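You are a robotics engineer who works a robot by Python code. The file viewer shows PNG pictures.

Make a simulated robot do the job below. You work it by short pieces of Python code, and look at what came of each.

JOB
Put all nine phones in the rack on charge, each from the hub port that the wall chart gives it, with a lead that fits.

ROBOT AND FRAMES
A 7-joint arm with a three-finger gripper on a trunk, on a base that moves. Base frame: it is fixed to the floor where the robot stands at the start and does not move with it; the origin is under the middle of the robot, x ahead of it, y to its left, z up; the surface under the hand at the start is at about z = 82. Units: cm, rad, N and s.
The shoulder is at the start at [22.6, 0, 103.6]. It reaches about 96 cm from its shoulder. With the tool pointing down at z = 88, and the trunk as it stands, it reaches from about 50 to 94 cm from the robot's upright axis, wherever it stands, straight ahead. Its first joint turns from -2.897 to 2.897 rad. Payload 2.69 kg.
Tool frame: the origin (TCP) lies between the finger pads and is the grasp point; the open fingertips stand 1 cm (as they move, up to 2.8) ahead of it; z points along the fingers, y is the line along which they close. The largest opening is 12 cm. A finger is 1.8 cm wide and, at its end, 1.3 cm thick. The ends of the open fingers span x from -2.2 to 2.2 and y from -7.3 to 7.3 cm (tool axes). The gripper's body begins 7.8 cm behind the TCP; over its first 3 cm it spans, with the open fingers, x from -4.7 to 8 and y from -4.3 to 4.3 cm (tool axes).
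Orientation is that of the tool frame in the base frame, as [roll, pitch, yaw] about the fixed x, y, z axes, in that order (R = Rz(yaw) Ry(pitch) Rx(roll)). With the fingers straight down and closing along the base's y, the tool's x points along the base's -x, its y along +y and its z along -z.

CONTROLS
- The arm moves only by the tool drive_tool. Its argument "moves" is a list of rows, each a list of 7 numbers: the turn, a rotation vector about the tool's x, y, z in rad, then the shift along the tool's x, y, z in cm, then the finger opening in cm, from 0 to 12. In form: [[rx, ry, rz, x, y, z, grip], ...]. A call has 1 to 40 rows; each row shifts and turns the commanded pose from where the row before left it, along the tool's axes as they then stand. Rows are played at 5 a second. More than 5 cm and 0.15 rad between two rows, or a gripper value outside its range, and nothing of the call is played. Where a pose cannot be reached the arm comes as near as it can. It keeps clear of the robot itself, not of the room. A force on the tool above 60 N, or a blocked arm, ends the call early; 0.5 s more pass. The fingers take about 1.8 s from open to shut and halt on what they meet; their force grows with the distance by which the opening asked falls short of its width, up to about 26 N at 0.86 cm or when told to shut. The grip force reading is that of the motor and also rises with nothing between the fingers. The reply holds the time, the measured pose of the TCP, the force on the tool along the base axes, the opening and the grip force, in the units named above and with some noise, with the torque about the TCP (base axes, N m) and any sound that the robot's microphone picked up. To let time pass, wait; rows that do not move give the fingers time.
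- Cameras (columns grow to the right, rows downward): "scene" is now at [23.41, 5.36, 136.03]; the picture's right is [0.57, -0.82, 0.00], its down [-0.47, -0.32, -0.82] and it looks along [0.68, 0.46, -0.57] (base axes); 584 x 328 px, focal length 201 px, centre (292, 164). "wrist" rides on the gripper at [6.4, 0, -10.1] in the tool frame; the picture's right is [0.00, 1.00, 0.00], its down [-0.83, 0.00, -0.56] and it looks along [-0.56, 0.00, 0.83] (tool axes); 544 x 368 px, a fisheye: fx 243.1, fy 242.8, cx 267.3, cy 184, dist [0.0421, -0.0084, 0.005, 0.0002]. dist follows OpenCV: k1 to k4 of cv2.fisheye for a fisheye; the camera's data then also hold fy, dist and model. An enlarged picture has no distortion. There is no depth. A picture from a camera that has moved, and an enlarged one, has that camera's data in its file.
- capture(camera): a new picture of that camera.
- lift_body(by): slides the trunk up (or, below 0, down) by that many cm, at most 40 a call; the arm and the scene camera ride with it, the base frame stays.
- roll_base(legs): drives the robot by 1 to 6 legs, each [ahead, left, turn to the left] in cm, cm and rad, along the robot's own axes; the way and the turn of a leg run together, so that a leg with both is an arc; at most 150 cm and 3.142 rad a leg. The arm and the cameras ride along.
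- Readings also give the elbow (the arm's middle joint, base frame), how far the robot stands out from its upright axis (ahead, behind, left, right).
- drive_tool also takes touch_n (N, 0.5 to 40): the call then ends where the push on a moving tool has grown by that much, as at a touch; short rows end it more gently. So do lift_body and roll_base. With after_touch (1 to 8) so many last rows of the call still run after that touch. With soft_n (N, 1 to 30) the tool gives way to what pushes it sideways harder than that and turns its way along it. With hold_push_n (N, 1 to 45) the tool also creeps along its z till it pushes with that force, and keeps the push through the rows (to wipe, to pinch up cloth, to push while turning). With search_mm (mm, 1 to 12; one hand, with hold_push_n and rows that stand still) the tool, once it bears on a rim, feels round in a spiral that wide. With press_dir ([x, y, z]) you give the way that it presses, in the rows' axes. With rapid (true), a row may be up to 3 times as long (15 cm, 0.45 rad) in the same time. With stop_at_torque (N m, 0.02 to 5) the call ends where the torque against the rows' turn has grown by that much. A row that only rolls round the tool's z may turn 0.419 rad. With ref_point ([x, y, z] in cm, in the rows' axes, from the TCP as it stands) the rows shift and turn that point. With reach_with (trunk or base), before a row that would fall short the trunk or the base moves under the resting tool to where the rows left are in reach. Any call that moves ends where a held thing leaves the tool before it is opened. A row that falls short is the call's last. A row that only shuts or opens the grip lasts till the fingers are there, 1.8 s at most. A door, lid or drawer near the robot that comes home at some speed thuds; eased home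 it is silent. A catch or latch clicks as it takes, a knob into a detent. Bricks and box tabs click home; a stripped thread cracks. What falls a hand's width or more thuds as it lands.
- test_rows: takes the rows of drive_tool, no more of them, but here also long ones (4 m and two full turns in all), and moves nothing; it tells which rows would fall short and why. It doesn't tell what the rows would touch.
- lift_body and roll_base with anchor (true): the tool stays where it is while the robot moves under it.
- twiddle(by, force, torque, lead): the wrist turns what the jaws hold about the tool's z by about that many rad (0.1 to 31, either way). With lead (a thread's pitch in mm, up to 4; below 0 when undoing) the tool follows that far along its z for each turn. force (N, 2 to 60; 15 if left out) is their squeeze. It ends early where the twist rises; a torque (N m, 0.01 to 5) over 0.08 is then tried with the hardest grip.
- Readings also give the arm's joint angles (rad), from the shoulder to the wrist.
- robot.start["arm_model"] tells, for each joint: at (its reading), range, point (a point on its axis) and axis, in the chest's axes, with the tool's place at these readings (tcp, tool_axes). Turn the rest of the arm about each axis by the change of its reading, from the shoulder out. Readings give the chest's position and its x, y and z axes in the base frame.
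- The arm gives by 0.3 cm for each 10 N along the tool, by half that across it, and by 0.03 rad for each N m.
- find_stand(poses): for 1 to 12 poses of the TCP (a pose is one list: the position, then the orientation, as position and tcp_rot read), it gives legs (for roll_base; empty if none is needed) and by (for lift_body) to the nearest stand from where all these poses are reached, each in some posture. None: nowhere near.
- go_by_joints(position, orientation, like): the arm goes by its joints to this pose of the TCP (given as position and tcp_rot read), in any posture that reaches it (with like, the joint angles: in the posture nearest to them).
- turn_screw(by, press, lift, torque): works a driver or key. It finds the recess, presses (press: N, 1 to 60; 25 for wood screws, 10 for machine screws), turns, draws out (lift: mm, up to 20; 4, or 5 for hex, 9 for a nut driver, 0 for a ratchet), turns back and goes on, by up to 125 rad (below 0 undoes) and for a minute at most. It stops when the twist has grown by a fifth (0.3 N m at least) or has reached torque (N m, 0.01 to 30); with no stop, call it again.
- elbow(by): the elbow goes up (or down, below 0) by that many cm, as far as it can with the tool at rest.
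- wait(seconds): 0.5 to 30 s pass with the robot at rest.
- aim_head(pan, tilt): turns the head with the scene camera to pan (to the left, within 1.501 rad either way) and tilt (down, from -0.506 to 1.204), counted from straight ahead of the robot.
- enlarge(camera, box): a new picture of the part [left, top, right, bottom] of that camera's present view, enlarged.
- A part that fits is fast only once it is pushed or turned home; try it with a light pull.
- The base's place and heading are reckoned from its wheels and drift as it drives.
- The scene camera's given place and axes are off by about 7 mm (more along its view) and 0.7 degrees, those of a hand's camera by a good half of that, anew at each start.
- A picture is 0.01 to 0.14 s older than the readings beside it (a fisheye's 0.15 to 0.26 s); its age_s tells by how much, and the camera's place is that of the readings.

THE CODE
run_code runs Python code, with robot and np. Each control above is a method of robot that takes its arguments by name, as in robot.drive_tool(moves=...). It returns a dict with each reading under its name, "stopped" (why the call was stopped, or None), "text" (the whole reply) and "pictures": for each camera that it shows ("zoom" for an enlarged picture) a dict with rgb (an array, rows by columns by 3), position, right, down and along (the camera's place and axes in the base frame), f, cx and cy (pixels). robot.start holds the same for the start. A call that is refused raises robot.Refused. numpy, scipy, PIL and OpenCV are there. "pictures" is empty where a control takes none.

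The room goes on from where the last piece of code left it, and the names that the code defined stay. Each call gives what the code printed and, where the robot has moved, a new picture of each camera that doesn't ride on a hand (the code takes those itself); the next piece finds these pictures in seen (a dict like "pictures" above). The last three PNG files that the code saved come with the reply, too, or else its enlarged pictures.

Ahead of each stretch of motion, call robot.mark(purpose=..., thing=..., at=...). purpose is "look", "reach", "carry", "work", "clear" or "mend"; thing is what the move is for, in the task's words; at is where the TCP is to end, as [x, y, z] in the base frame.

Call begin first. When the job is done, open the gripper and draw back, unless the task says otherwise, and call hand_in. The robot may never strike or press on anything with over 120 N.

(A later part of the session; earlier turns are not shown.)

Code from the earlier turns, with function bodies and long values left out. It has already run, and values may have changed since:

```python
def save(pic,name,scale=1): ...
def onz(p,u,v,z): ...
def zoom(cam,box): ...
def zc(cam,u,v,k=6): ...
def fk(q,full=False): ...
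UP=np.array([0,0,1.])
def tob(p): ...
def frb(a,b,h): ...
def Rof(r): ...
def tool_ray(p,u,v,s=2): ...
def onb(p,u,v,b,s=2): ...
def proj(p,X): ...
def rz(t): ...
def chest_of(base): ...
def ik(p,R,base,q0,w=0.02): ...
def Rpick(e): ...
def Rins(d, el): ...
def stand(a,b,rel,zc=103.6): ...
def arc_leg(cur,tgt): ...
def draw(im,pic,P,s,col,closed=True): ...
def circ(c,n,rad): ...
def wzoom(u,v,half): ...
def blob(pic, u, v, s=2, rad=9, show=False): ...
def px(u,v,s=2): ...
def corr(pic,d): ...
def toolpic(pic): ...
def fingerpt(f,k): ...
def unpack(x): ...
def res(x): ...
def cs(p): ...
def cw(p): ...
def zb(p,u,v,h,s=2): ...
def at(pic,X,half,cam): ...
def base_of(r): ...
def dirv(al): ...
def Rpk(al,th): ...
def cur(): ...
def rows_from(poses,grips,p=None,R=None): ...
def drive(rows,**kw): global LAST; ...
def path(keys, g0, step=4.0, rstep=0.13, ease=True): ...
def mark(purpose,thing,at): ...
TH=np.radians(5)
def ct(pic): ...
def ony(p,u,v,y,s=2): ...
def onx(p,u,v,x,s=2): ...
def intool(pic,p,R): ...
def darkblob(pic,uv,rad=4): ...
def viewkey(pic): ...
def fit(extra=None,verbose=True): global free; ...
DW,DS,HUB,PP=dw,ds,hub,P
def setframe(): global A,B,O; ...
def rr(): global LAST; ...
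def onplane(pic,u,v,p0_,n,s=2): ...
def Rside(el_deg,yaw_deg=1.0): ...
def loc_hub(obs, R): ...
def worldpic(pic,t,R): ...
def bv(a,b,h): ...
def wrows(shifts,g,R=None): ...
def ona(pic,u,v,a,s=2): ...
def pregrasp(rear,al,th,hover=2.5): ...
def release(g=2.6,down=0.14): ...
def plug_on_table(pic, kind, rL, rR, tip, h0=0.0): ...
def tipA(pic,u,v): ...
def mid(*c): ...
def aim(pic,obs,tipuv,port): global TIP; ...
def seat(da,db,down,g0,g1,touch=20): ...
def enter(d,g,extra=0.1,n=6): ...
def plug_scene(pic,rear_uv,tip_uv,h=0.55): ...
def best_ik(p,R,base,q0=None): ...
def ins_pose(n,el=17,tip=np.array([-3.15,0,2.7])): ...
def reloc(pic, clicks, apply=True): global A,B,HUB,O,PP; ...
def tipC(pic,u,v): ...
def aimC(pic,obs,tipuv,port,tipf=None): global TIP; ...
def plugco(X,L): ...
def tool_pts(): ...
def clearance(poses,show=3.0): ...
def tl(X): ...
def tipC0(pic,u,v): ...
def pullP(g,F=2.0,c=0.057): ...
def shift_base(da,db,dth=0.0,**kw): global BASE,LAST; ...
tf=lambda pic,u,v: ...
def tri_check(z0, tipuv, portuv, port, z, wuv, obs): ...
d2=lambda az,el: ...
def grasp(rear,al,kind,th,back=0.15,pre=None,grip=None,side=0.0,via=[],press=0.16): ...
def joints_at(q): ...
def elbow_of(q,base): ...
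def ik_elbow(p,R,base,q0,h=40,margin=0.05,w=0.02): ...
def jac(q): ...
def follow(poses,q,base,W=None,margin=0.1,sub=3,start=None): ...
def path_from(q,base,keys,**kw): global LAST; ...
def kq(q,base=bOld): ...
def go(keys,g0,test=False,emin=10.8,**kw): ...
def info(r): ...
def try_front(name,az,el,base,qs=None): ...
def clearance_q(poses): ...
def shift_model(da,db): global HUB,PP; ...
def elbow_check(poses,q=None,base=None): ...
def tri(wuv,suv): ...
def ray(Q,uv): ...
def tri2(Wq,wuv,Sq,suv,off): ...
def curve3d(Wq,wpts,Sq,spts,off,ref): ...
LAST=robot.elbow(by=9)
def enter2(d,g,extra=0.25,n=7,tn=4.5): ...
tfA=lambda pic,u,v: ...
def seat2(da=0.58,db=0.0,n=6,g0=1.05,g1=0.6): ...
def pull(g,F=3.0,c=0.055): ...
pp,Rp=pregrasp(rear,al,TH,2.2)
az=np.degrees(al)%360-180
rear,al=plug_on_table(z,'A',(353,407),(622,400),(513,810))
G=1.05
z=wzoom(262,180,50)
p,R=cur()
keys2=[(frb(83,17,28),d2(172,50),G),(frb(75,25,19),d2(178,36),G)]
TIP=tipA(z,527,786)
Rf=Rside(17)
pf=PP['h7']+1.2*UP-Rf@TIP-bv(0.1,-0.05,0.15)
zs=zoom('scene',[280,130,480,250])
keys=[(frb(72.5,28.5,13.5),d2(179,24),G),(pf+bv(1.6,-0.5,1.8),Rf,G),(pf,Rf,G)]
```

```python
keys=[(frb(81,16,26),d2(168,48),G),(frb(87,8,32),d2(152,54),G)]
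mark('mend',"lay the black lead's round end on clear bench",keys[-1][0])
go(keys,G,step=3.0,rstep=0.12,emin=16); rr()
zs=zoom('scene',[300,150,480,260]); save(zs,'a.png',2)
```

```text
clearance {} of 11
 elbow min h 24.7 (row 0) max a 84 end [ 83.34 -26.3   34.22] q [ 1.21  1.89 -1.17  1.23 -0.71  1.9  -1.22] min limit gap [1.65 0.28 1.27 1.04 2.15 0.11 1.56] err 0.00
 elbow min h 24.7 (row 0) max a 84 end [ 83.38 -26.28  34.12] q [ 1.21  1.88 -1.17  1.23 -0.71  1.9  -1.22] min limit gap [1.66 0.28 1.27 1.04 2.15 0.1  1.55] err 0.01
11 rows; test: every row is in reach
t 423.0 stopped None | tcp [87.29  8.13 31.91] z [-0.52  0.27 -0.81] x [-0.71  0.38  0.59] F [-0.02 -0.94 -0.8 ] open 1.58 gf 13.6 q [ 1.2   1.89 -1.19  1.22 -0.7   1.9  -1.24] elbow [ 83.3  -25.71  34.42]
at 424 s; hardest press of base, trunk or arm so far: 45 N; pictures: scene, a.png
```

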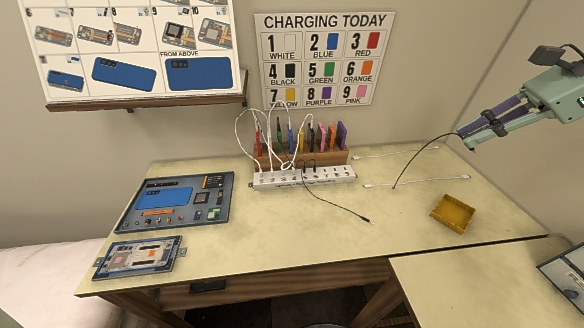

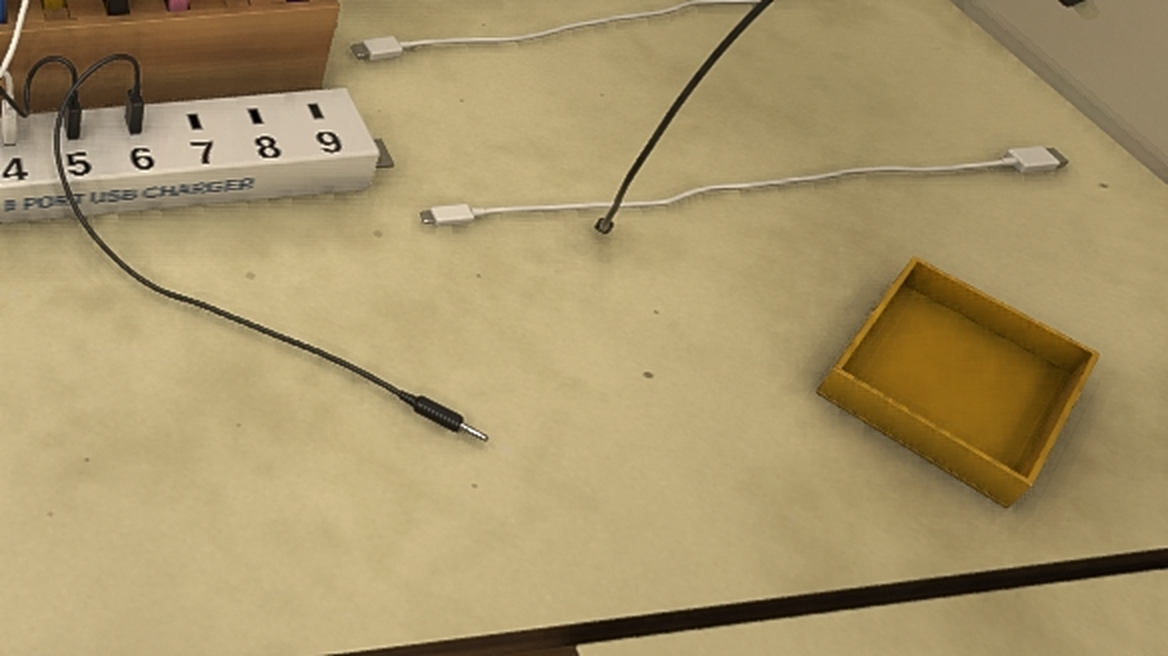

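```python
keys=[(frb(86,3,35),d2(140,55),G)]
go(keys,G,step=2.0,rstep=0.1,emin=16); rr()
zs=zoom('scene',[300,150,480,260]); save(zs,'a.png',2)
```

```text
clearance {} of 5
 elbow min h 34.6 (row 0) max a 83 end [ 81.23 -33.07  36.13] q [ 1.42  1.94 -1.1   1.4  -0.65  1.81 -1.05] min limit gap [1.44 0.23 1.39 1.17 2.17 0.12 1.8 ] err 0.00
 elbow min h 34.5 (row 0) max a 83 end [ 81.95 -32.55  34.81] q [ 1.39  1.89 -1.05  1.4  -0.7   1.85 -1.  ] min limit gap [1.47 0.27 1.4  1.17 2.16 0.11 1.8 ] err 0.01
5 rows; test: every row is in reach
t 425.1 stopped None | tcp [86.03  2.91 35.03] z [-0.44  0.38 -0.82] x [-0.63  0.52  0.58] F [-0.21 -0.24 -0.3 ] open 1.58 gf 13.4 q [ 1.42  1.93 -1.09  1.4  -0.65  1.81 -1.03] elbow [ 81.29 -33.35  35.9 ]
at 426 s; hardest press of base, trunk or arm so far: 45 N; pictures: scene, a.png
```

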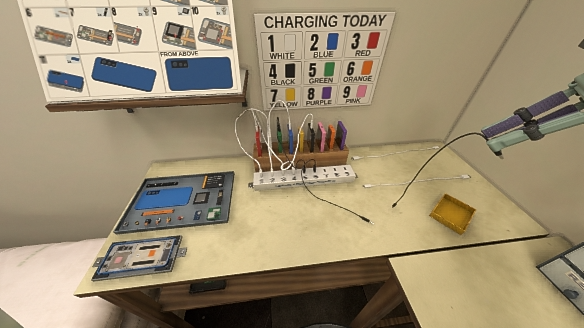

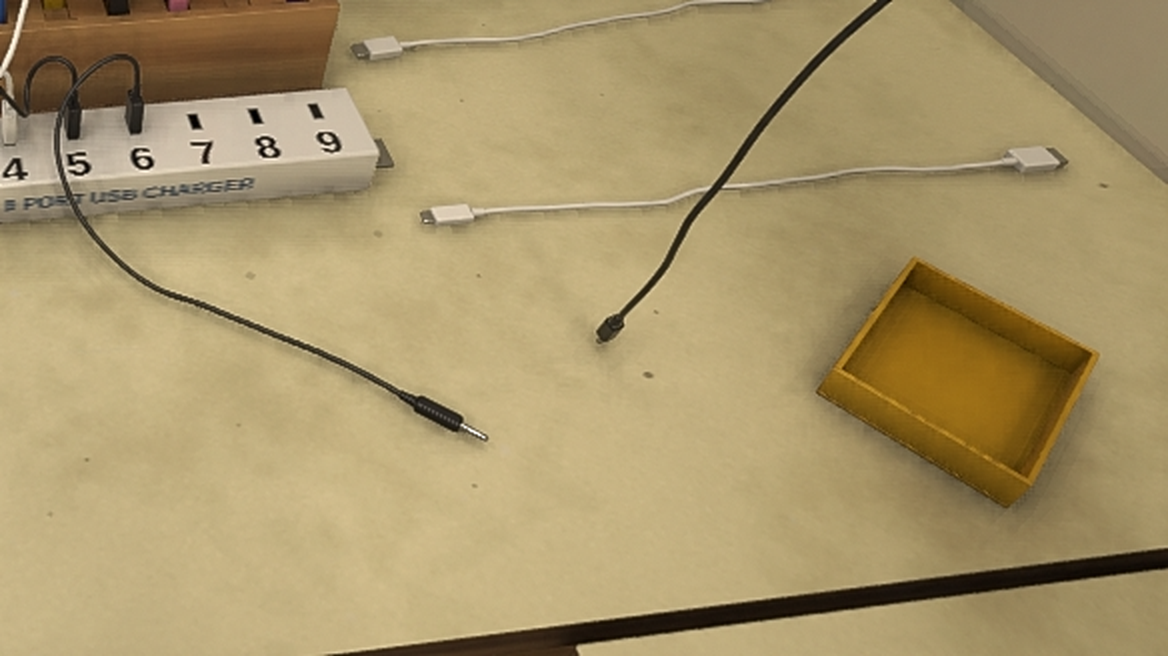

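```python
keys=[(frb(82,14,34),d2(160,53),G),(frb(77.5,22,27),d2(174,45),G),(frb(74,26,18),d2(179,34),G)]
mark('carry',"black lead to hub port 7",pf)
go(keys,G,step=3.0,rstep=0.12,emin=16); rr()
zs=zoom('scene',[290,140,470,250]); save(zs,'a.png',2)
keys=[(frb(71.5,29,12.5),d2(179,22),G),(pf+bv(1.2,-0.3,1.5),Rf,G),(pf,Rf,G)]
rows=go(keys,G,rstep=0.145,test=True)
```

```text
clearance {} of 14
 elbow min h 23.4 (row 13) max a 83 end [82.17 -7.8  23.41] q [ 0.68  1.59 -1.31  1.01 -0.68  1.87 -1.49] min limit gap [1.49 0.23 1.25 0.97 2.17 0.08 1.51] err 0.00
 elbow min h 24.7 (row 13) max a 83 end [82.21 -8.09 24.68] q [ 0.68  1.64 -1.39  1.01 -0.61  1.84 -1.53] min limit gap [1.49 0.21 1.17 0.97 2.2  0.11 1.47] err 0.01
14 rows; test: every row is in reach
t 428.8 stopped None | tcp [73.91 25.83 17.81] z [-0.83  0.01 -0.56] x [-0.56  0.01  0.83] F [-0.86  0.07  0.3 ] open 1.65 gf 13.3 q [ 0.67  1.59 -1.31  1.01 -0.68  1.88 -1.48] elbow [82.11 -7.85 23.17]
clearance {'rack': (1.0, 5), 'phones': (1.5, 5), 'hub': (2.2, 5)} of 6
 elbow min h 14.4 (row 5) max a 82 end [79.3  -3.98 14.37] q [ 0.55  1.35 -1.32  0.93 -0.62  1.76 -1.57] min limit gap [2.21 0.6  1.25 0.86 2.19 0.13 1.44] err 0.01
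 elbow min h 14.4 (row 5) max a 82 end [79.31 -3.99 14.41] q [ 0.55  1.35 -1.32  0.93 -0.62  1.76 -1.57] min limit gap [2.21 0.6  1.24 0.86 2.19 0.13 1.43] err 0.01
6 rows; test: every row is in reach
at 429 s; hardest press of base, trunk or arm so far: 45 N; pictures: scene, a.png
```

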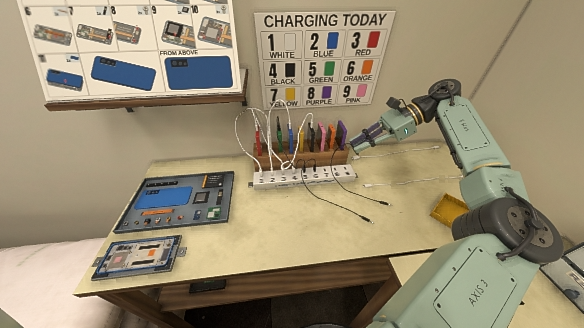

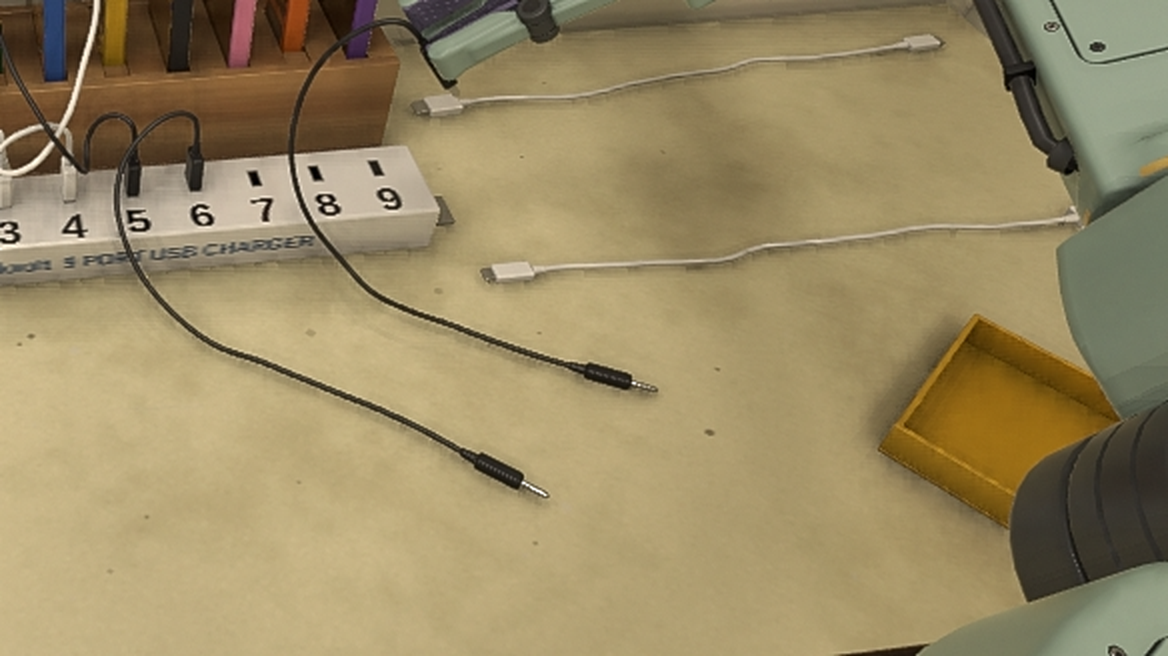

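```python
go(keys,G,rstep=0.145,emin=13.5); rr()
z=wzoom(262,212,55); save(z,'b.png',2)
```

```text
clearance {'rack': (1.0, 5), 'phones': (1.5, 5), 'hub': (2.2, 5)} of 6
 elbow min h 14.4 (row 5) max a 82 end [79.3  -3.98 14.37] q [ 0.55  1.35 -1.32  0.93 -0.62  1.76 -1.57] min limit gap [2.21 0.6  1.25 0.86 2.19 0.13 1.44] err 0.01
 elbow min h 14.4 (row 5) max a 82 end [79.31 -3.99 14.41] q [ 0.55  1.35 -1.32  0.93 -0.62  1.76 -1.57] min limit gap [2.21 0.6  1.24 0.86 2.19 0.13 1.43] err 0.01
6 rows; test: every row is in reach
t 431.0 stopped None | tcp [66.97 30.87  8.5 ] z [-0.96  0.02 -0.29] x [-0.29  0.01  0.96] F [0.41 0.48 0.4 ] open 1.65 gf 13.7 q [ 0.55  1.33 -1.32  0.95 -0.63  1.75 -1.56] elbow [79.42 -4.47 14.09]
at 432 s; hardest press of base, trunk or arm so far: 45 N; pictures: scene, b.png
```

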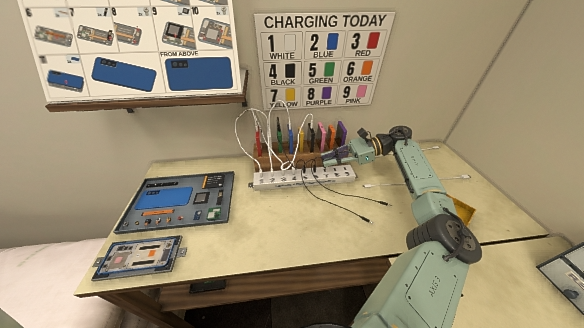

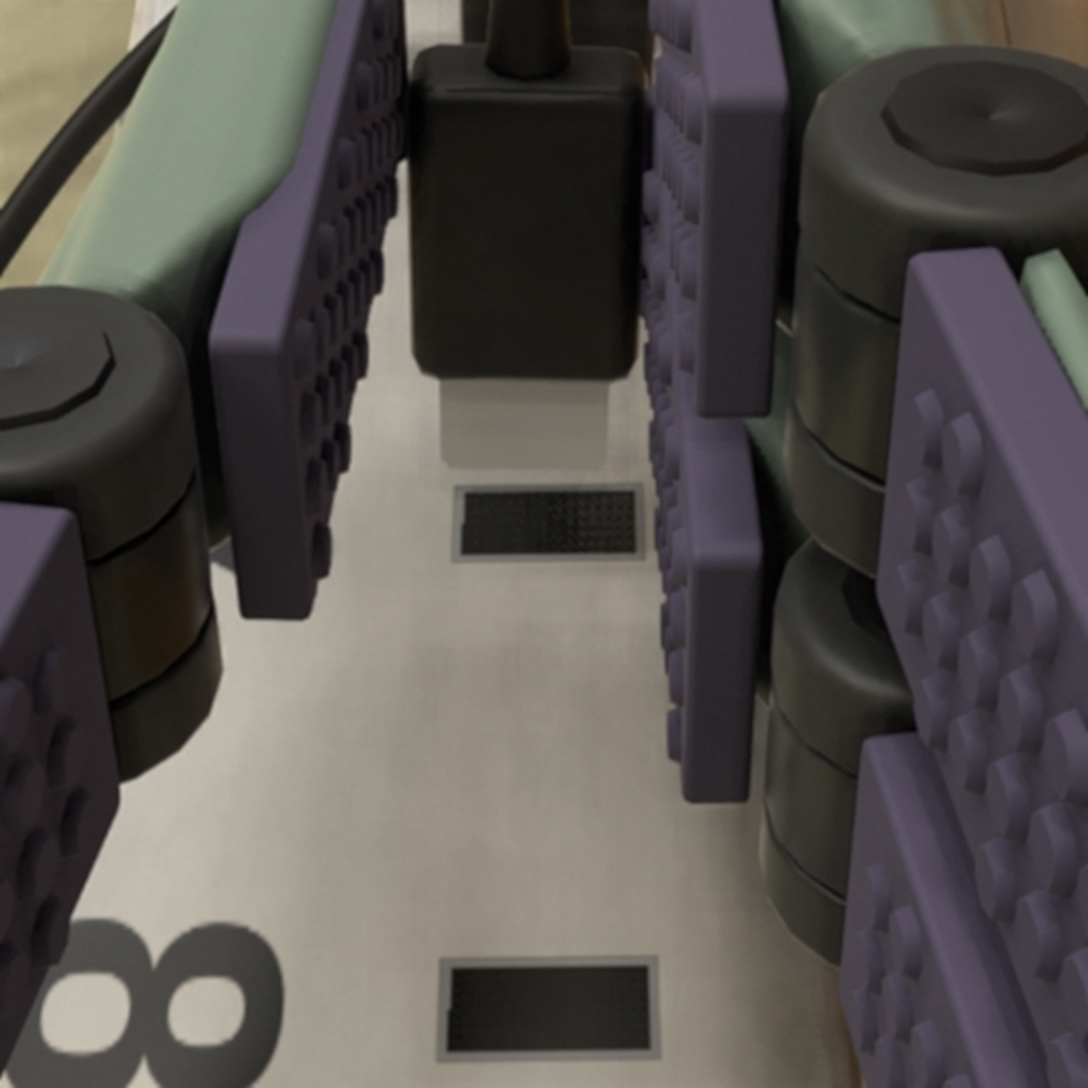

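```python
TIP0=TIP.copy(); PV=np.array([-0.6,0,2.62]); rad=np.linalg.norm((TIP0-PV)[[0,2]])
def tf_pivot(pic,u,v):
    c=[onz(ct(pic),*px(u,v),zz)+np.array([-0.01,0,0.12]) for zz in np.arange(2.0,3.3,0.01)]
    return min(c,key=lambda t:abs(np.linalg.norm((t-PV)[[0,2]])-rad))
obs=[(z,px(549,523),'h7'),(z,px(549,1008),'h8')]
print(TIP0); d=aimC(z,obs,(524,467),'h7',tf_pivot)
mark('work',"black lead into hub port 7",cur()[0]+bv(0.7,0,-2.3))
z=enter2(d,G,extra=0.22)
```

```text
[-3.37 -0.02  2.88]
tool by ports [67.21 30.87  8.57] reading [66.95 30.88  8.5 ] res [-0.24  0.    0.21 -0.  ] TIP [-3.38 -0.05  2.56] tip at [65.74 30.85  4.59] to go [-0.2   0.15 -1.18]
t 434.6 stopped None | tcp [67.3  31.14  7.42] z [-0.96  0.02 -0.29] x [-0.29  0.01  0.96] F [-0.41  0.1   2.4 ] open 1.59 gf 13.5 q [ 0.53  1.33 -1.32  0.91 -0.64  1.76 -1.59] elbow [79.11 -3.82 14.18]
    ['a touch in row 8; it went on from row 10']
t 435.2 stopped None | tcp [67.3  31.15  7.42] z [-0.96  0.02 -0.29] x [-0.29  0.    0.96] F [-0.93 -0.79  2.8 ] open 1.59 gf 13.8 q [ 0.54  1.32 -1.32  0.91 -0.64  1.76 -1.59] elbow [79.11 -3.82 14.18]
    ['mean force: [-0.86, -0.28, 2.09]']
at 435 s; hardest press of base, trunk or arm so far: 45 N; pictures: scene, b.png
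```

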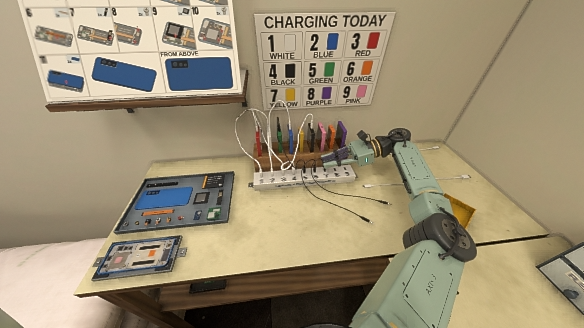

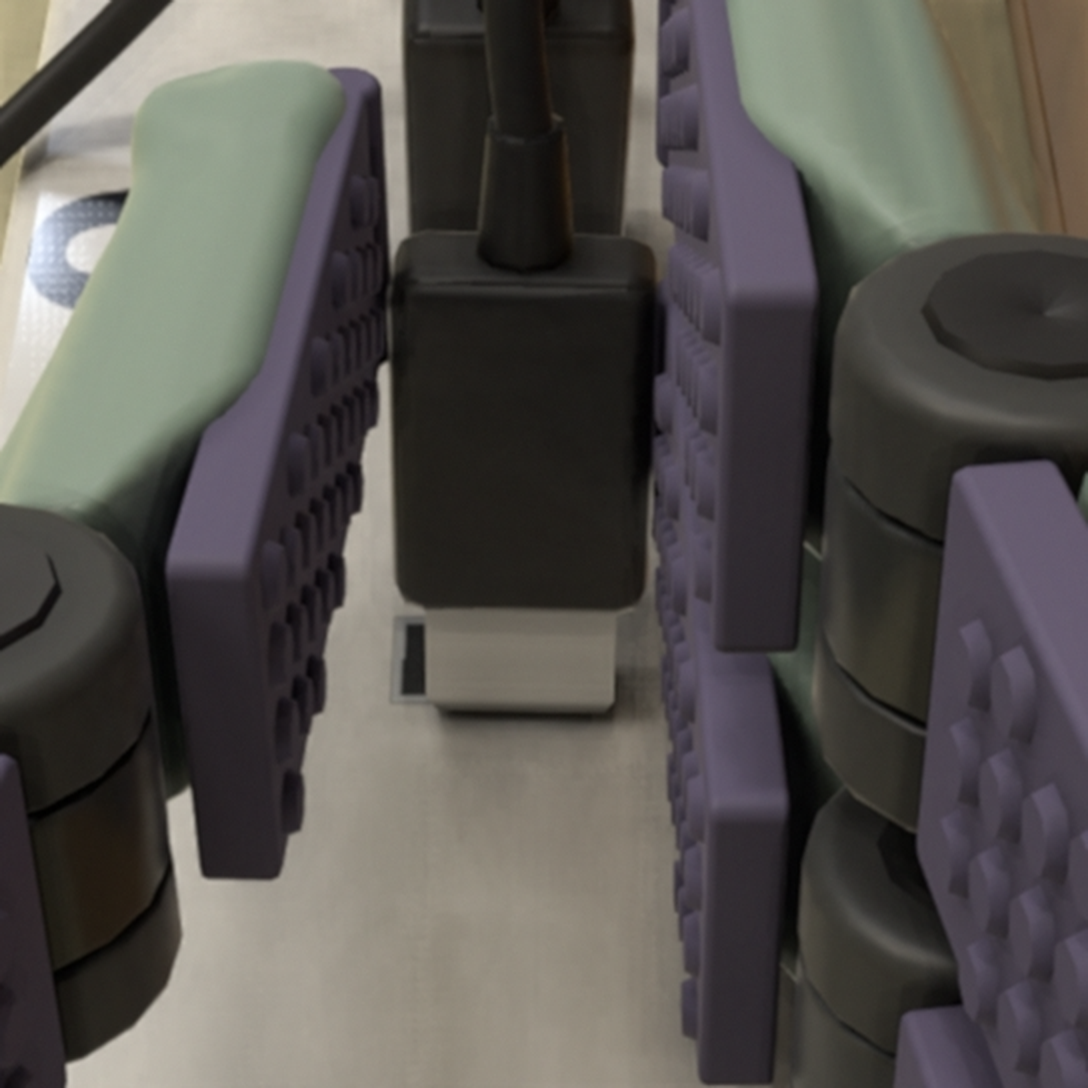

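```python
r=rr()
z=wzoom(262,190,50)
```

```text
at 439 s; hardest press of base, trunk or arm so far: 45 N; pictures: scene, 744_zoom.png
```

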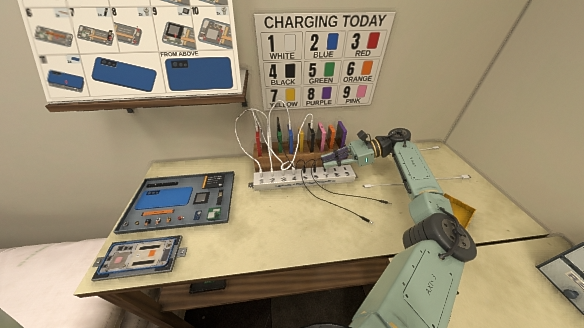

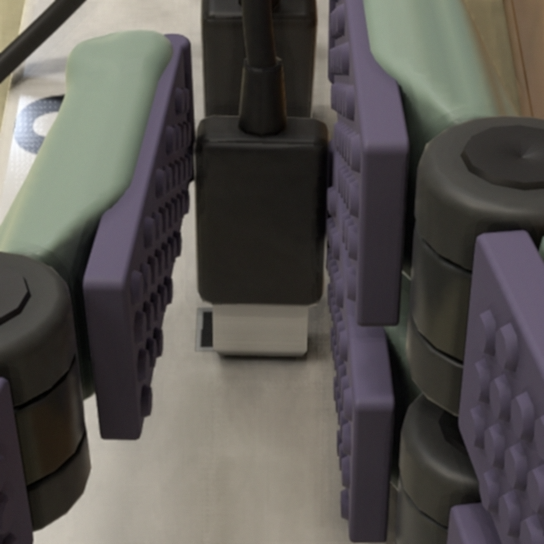

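```python
info(LAST)
p,R=cur()
mark('mend','black lead plug into hub port 7',p+bv(-0.27,-0.14,0.0))
drive(wrows([(-0.03,0,0.25),(-0.24,-0.14,0.0),(0,0,0)],1.05)); rr(); info(LAST)
z=wzoom(262,200,30); save(z,'b.png',2)
```

```text
t 438.5 stopped None | tcp [67.3  31.15  7.42] z [-0.96  0.02 -0.29] x [-0.29  0.    0.96] F [-0.5  -1.12  3.3 ] open 1.59 gf 13.5 q [ 0.54  1.32 -1.32  0.91 -0.64  1.76 -1.59] elbow [79.11 -3.82 14.18]
    ['mean force: [-0.77, 0.0, 2.89]']
t 440.3 stopped None | tcp [66.89 30.99  7.45] z [-0.96  0.02 -0.29] x [-0.29  0.    0.96] F [0.63 0.5  1.7 ] open 1.64 gf 13.4 q [ 0.55  1.32 -1.32  0.94 -0.64  1.75 -1.58] elbow [79.03 -4.05 13.77]
t 440.8 stopped None | tcp [66.89 30.98  7.44] z [-0.96  0.02 -0.29] x [-0.29  0.    0.96] F [ 0.72 -0.62  1.5 ] open 1.64 gf 13.6 q [ 0.55  1.32 -1.32  0.94 -0.64  1.75 -1.58] elbow [79.03 -4.05 13.77]
    ['mean force: [-0.34, 0.54, 1.7]']
at 441 s; hardest press of base, trunk or arm so far: 45 N; pictures: scene, b.png
```

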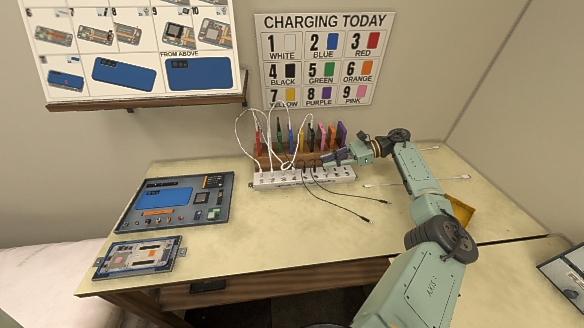

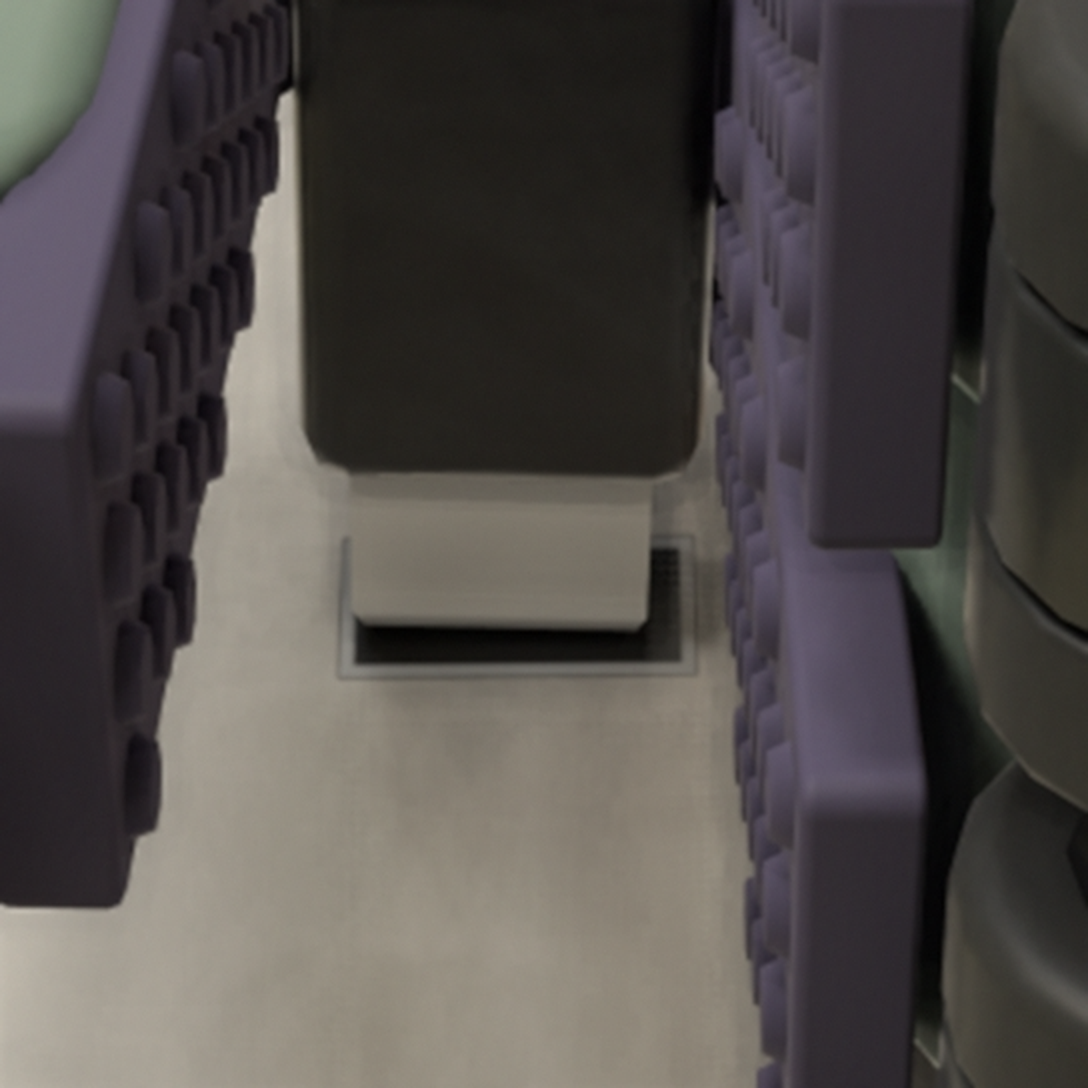

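```python
p,R=cur()
mark('work','black lead plug into hub port 7',p+bv(0.8,0.06,-1.0))
drive(wrows([(0.04,0.06,0.0)]+[(0.012,0,-0.1)]*7+[(0.02,0,-0.12),(0.02,0,-0.1),(0,0,0)],1.05),touch_n=4.5,after_touch=3); rr(); info(LAST)
z=wzoom(262,200,30); save(z,'b.png',2)
```

```text
t 443.1 stopped None | tcp [66.89 31.04  7.42] z [-0.96  0.02 -0.29] x [-0.29  0.    0.96] F [-0.24 -0.38  0.4 ] open 1.64 gf 12.7 q [ 0.54  1.32 -1.32  0.93 -0.64  1.75 -1.58] elbow [79.27 -3.89 13.9 ]
    ['a touch in row 6; it went on from row 9']
t 443.6 stopped None | tcp [67.01 30.98  7.37] z [-0.96  0.02 -0.29] x [-0.29  0.    0.96] F [-0.05  0.09  1.9 ] open 1.64 gf 13.6 q [ 0.54  1.32 -1.32  0.93 -0.64  1.75 -1.58] elbow [79.27 -3.89 13.9 ]
    ['mean force: [-0.1, -0.12, 1.76]']
at 444 s; hardest press of base, trunk or arm so far: 45 N; pictures: scene, b.png
```

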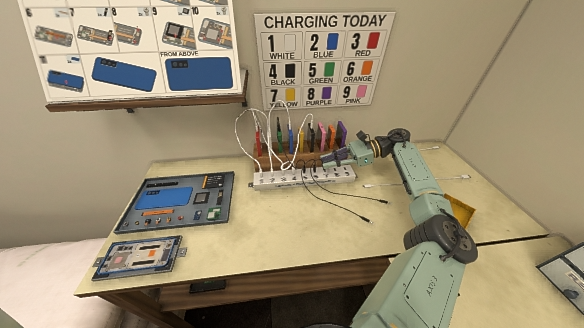

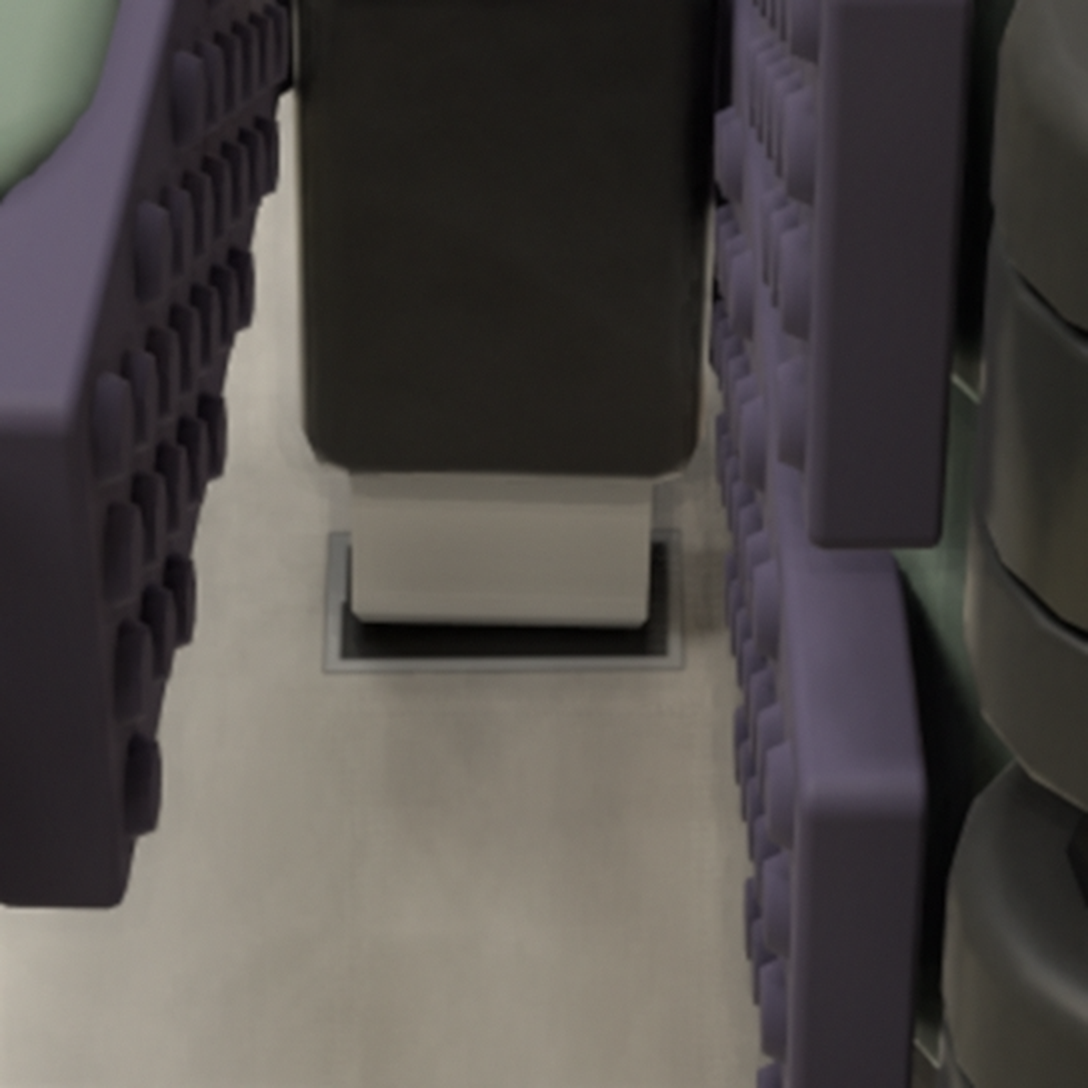

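```python
import os,glob
print(os.getcwd())
fs=sorted(glob.glob('*'),key=os.path.getmtime)
print(len(fs),fs[-60:])
print(TIP)
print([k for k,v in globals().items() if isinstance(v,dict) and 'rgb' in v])
z=wzoom(262,190,50); save(z,'b.png',2)
```

```text
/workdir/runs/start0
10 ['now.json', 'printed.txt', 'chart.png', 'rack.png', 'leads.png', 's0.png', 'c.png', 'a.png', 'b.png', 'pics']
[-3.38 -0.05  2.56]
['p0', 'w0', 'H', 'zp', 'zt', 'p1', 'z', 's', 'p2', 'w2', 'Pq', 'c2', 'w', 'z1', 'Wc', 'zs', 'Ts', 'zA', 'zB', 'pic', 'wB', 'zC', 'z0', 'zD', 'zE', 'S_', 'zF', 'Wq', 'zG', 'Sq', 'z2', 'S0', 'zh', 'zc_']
at 444 s; hardest press of base, trunk or arm so far: 45 N; pictures: b.png
```

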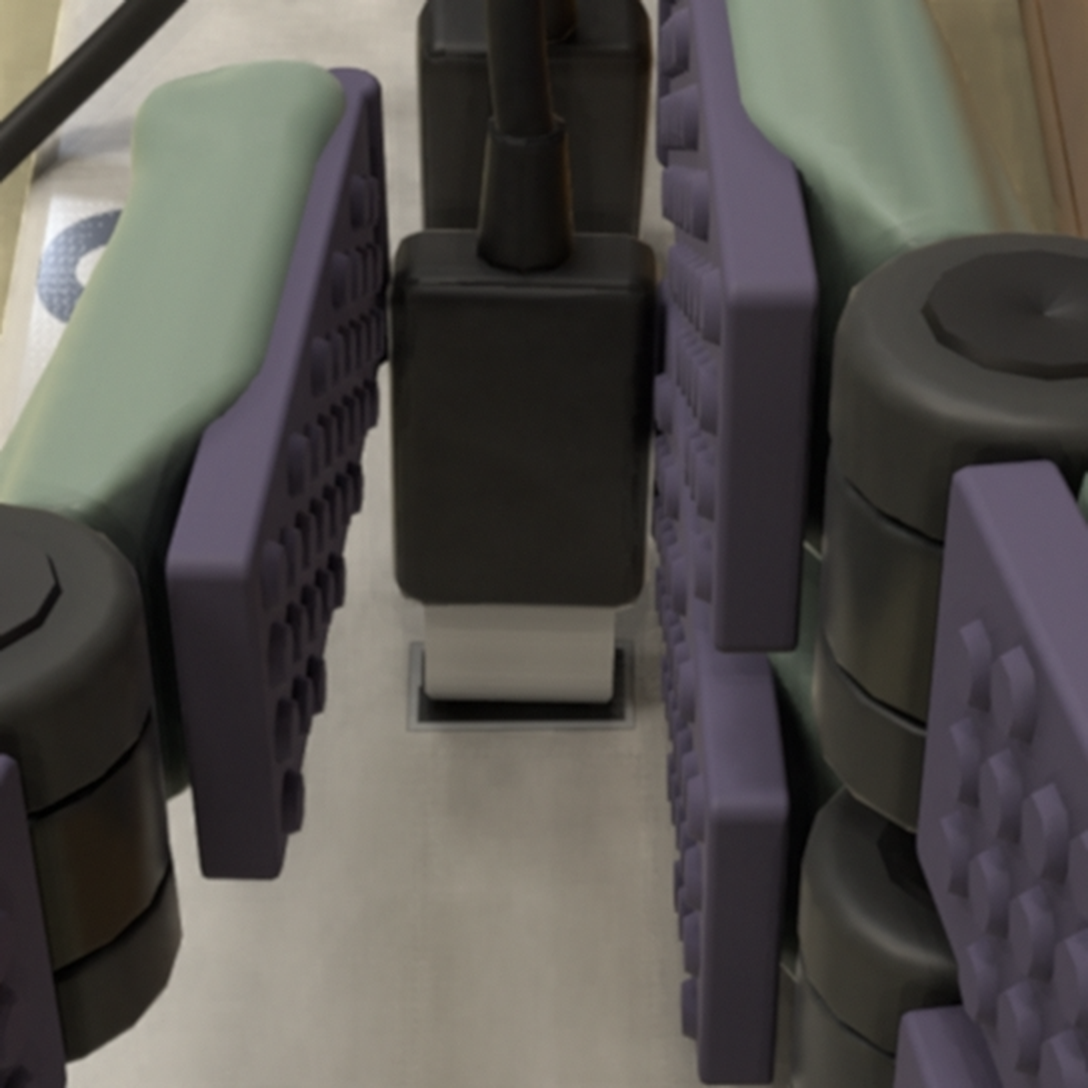

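```python
fs=sorted(glob.glob('pics/*zoom*.png'),key=lambda s:int(os.path.basename(s).split('_')[0]))
print(fs[-30:])
from PIL import Image,ImageDraw
sel=fs[-24:]
W=Image.new('RGB',(6*300,4*300))
for i,f in enumerate(sel):
    im=Image.open(f).convert('RGB'); im.thumbnail((300,300)); d=ImageDraw.Draw(im); d.text((3,3),os.path.basename(f),fill=(255,0,0)); W.paste(im,((i%6)*300,(i//6)*300))
W.save('a.png')
```

```text
['pics/628_zoom.png', 'pics/632_zoom.png', 'pics/636_zoom.png', 'pics/637_zoom.png', 'pics/641_zoom.png', 'pics/644_zoom.png', 'pics/647_zoom.png', 'pics/649_zoom.png', 'pics/656_zoom.png', 'pics/663_zoom.png', 'pics/664_zoom.png', 'pics/668_zoom.png', 'pics/685_zoom.png', 'pics/686_zoom.png', 'pics/690_zoom.png', 'pics/694_zoom.png', 'pics/695_zoom.png', 'pics/700_zoom.png', 'pics/705_zoom.png', 'pics/709_zoom.png', 'pics/715_zoom.png', 'pics/721_zoom.png', 'pics/726_zoom.png', 'pics/731_zoom.png', 'pics/737_zoom.png', 'pics/741_zoom.png', 'pics/744_zoom.png', 'pics/748_zoom.png', 'pics/752_zoom.png', 'pics/754_zoom.png']
at 444 s; hardest press of base, trunk or arm so far: 45 N; pictures: a.png
```

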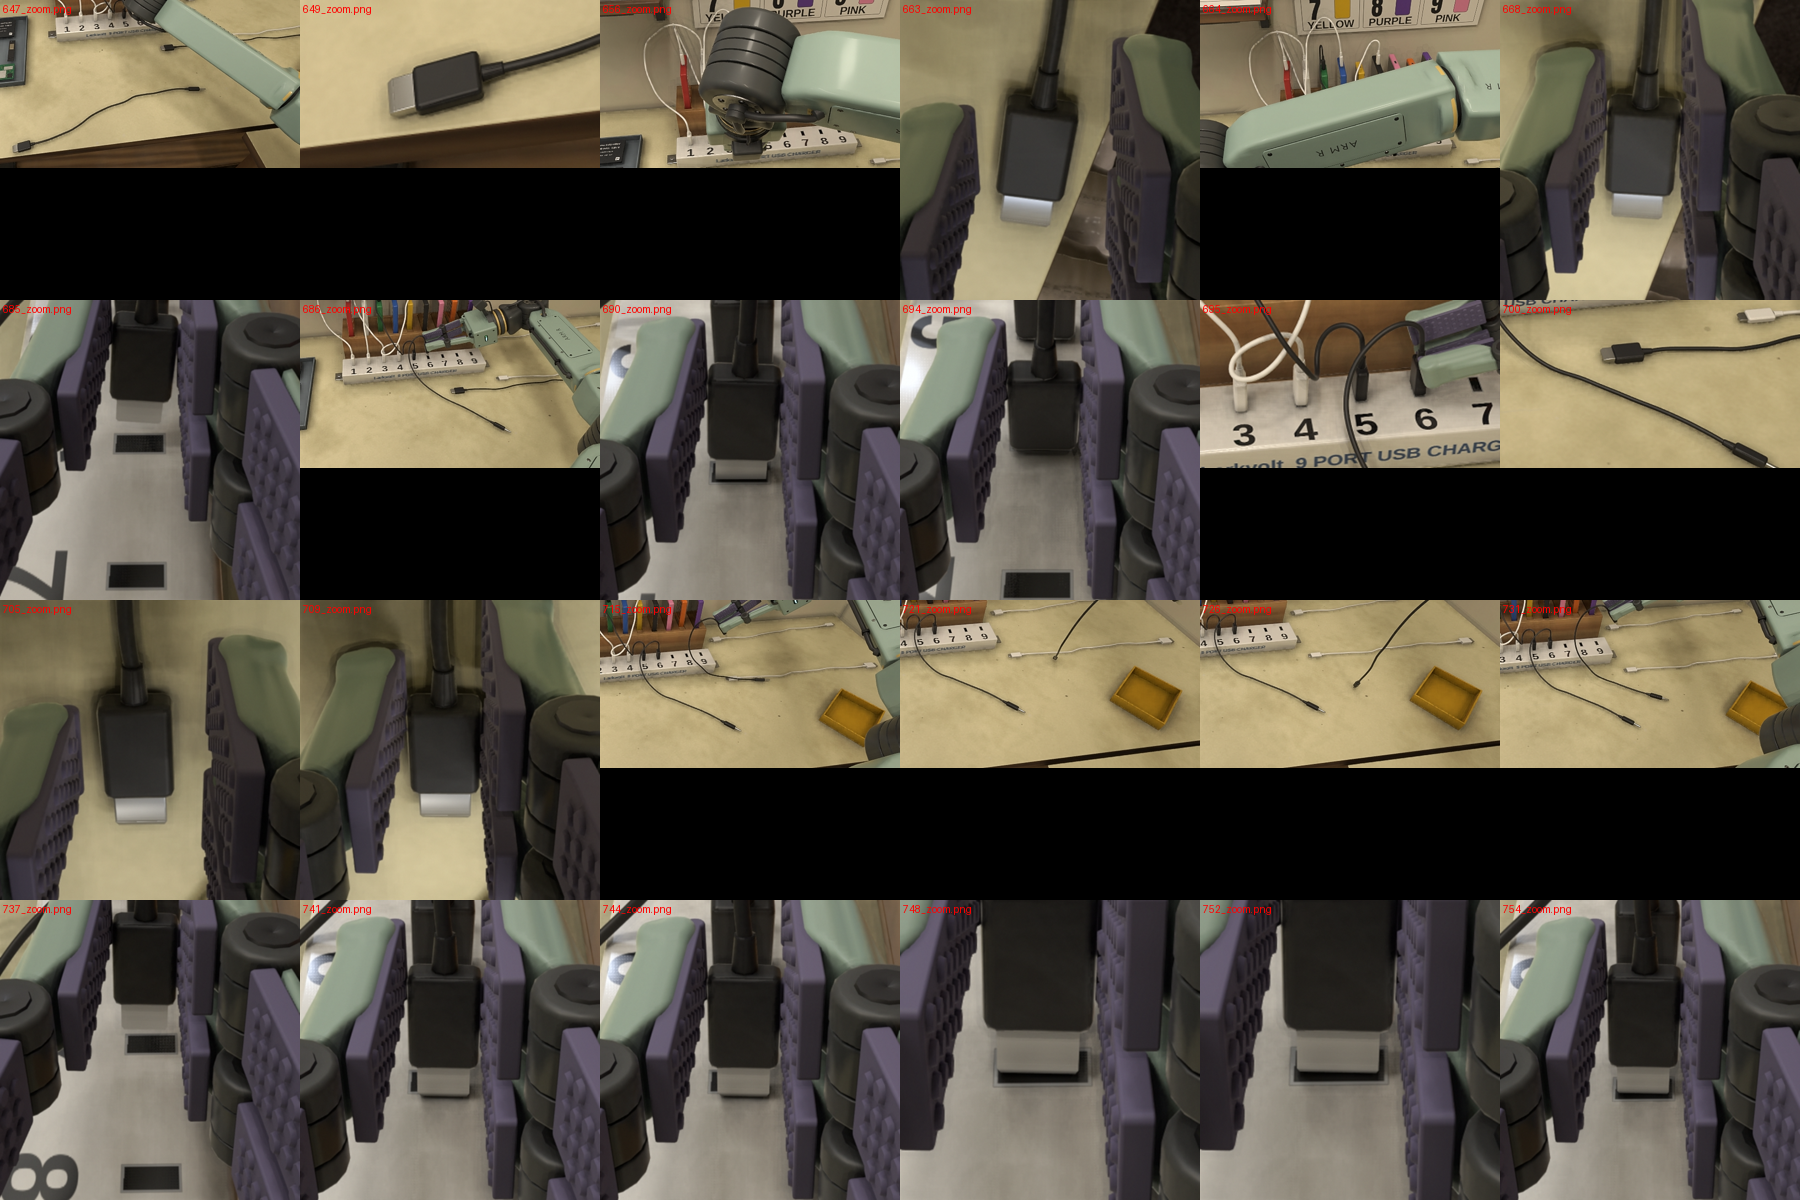

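```python
drive(wrows([(0.1,0,-0.1),(0.13,0,-0.1),(0.15,0,-0.08),(0.15,0,-0.06),(0,0,0)],1.05)); rr(); info(LAST)
z=wzoom(262,190,50); save(z,'b.png',2)
```

```text
t 444.8 stopped None | tcp [67.5  31.11  7.15] z [-0.96  0.02 -0.28] x [-0.28  0.    0.96] F [-1.15 -0.22  6.1 ] open 1.64 gf 13.6 q [ 0.53  1.32 -1.32  0.9  -0.64  1.77 -1.59] elbow [79.06 -3.68 13.78]
t 445.3 stopped None | tcp [67.5  31.11  7.15] z [-0.96  0.02 -0.28] x [-0.28  0.    0.96] F [-1.18 -1.53  6.4 ] open 1.64 gf 13.6 q [ 0.53  1.32 -1.32  0.9  -0.64  1.77 -1.59] elbow [79.06 -3.68 13.78]
    ['mean force: [-1.82, 0.48, 6.12]']
at 445 s; hardest press of base, trunk or arm so far: 45 N; pictures: scene, b.png
```

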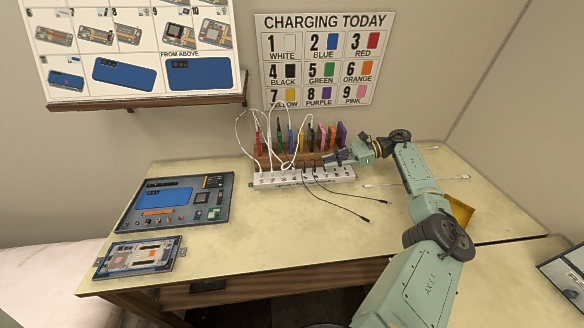

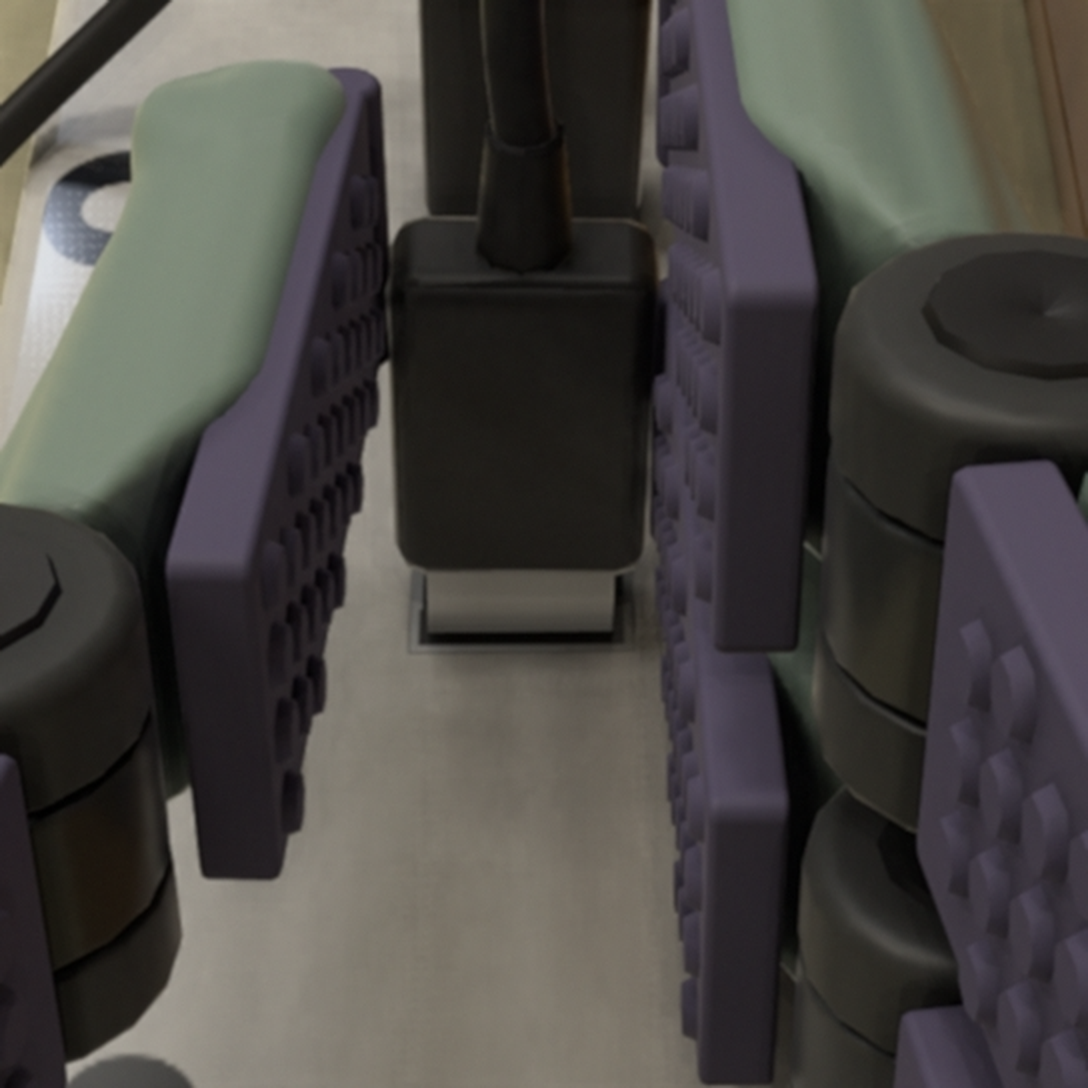

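```python
a_=Image.open('pics/694_zoom.png').convert('RGB'); b_=Image.fromarray(z['rgb']); c_=Image.open('pics/690_zoom.png').convert('RGB')
W=Image.new('RGB',(3*540,1000))
for i,im in enumerate([c_,a_,b_]):
    W.paste(im.crop((170,40,350,373)).resize((540,1000),Image.BICUBIC),(i*540,0))
W.save('a.png')
p,R=cur(); print(tob(p)-tob(PP['h7']))
```

```text
[1.96 0.11 3.74]
at 445 s; hardest press of base, trunk or arm so far: 45 N; pictures: a.png
```

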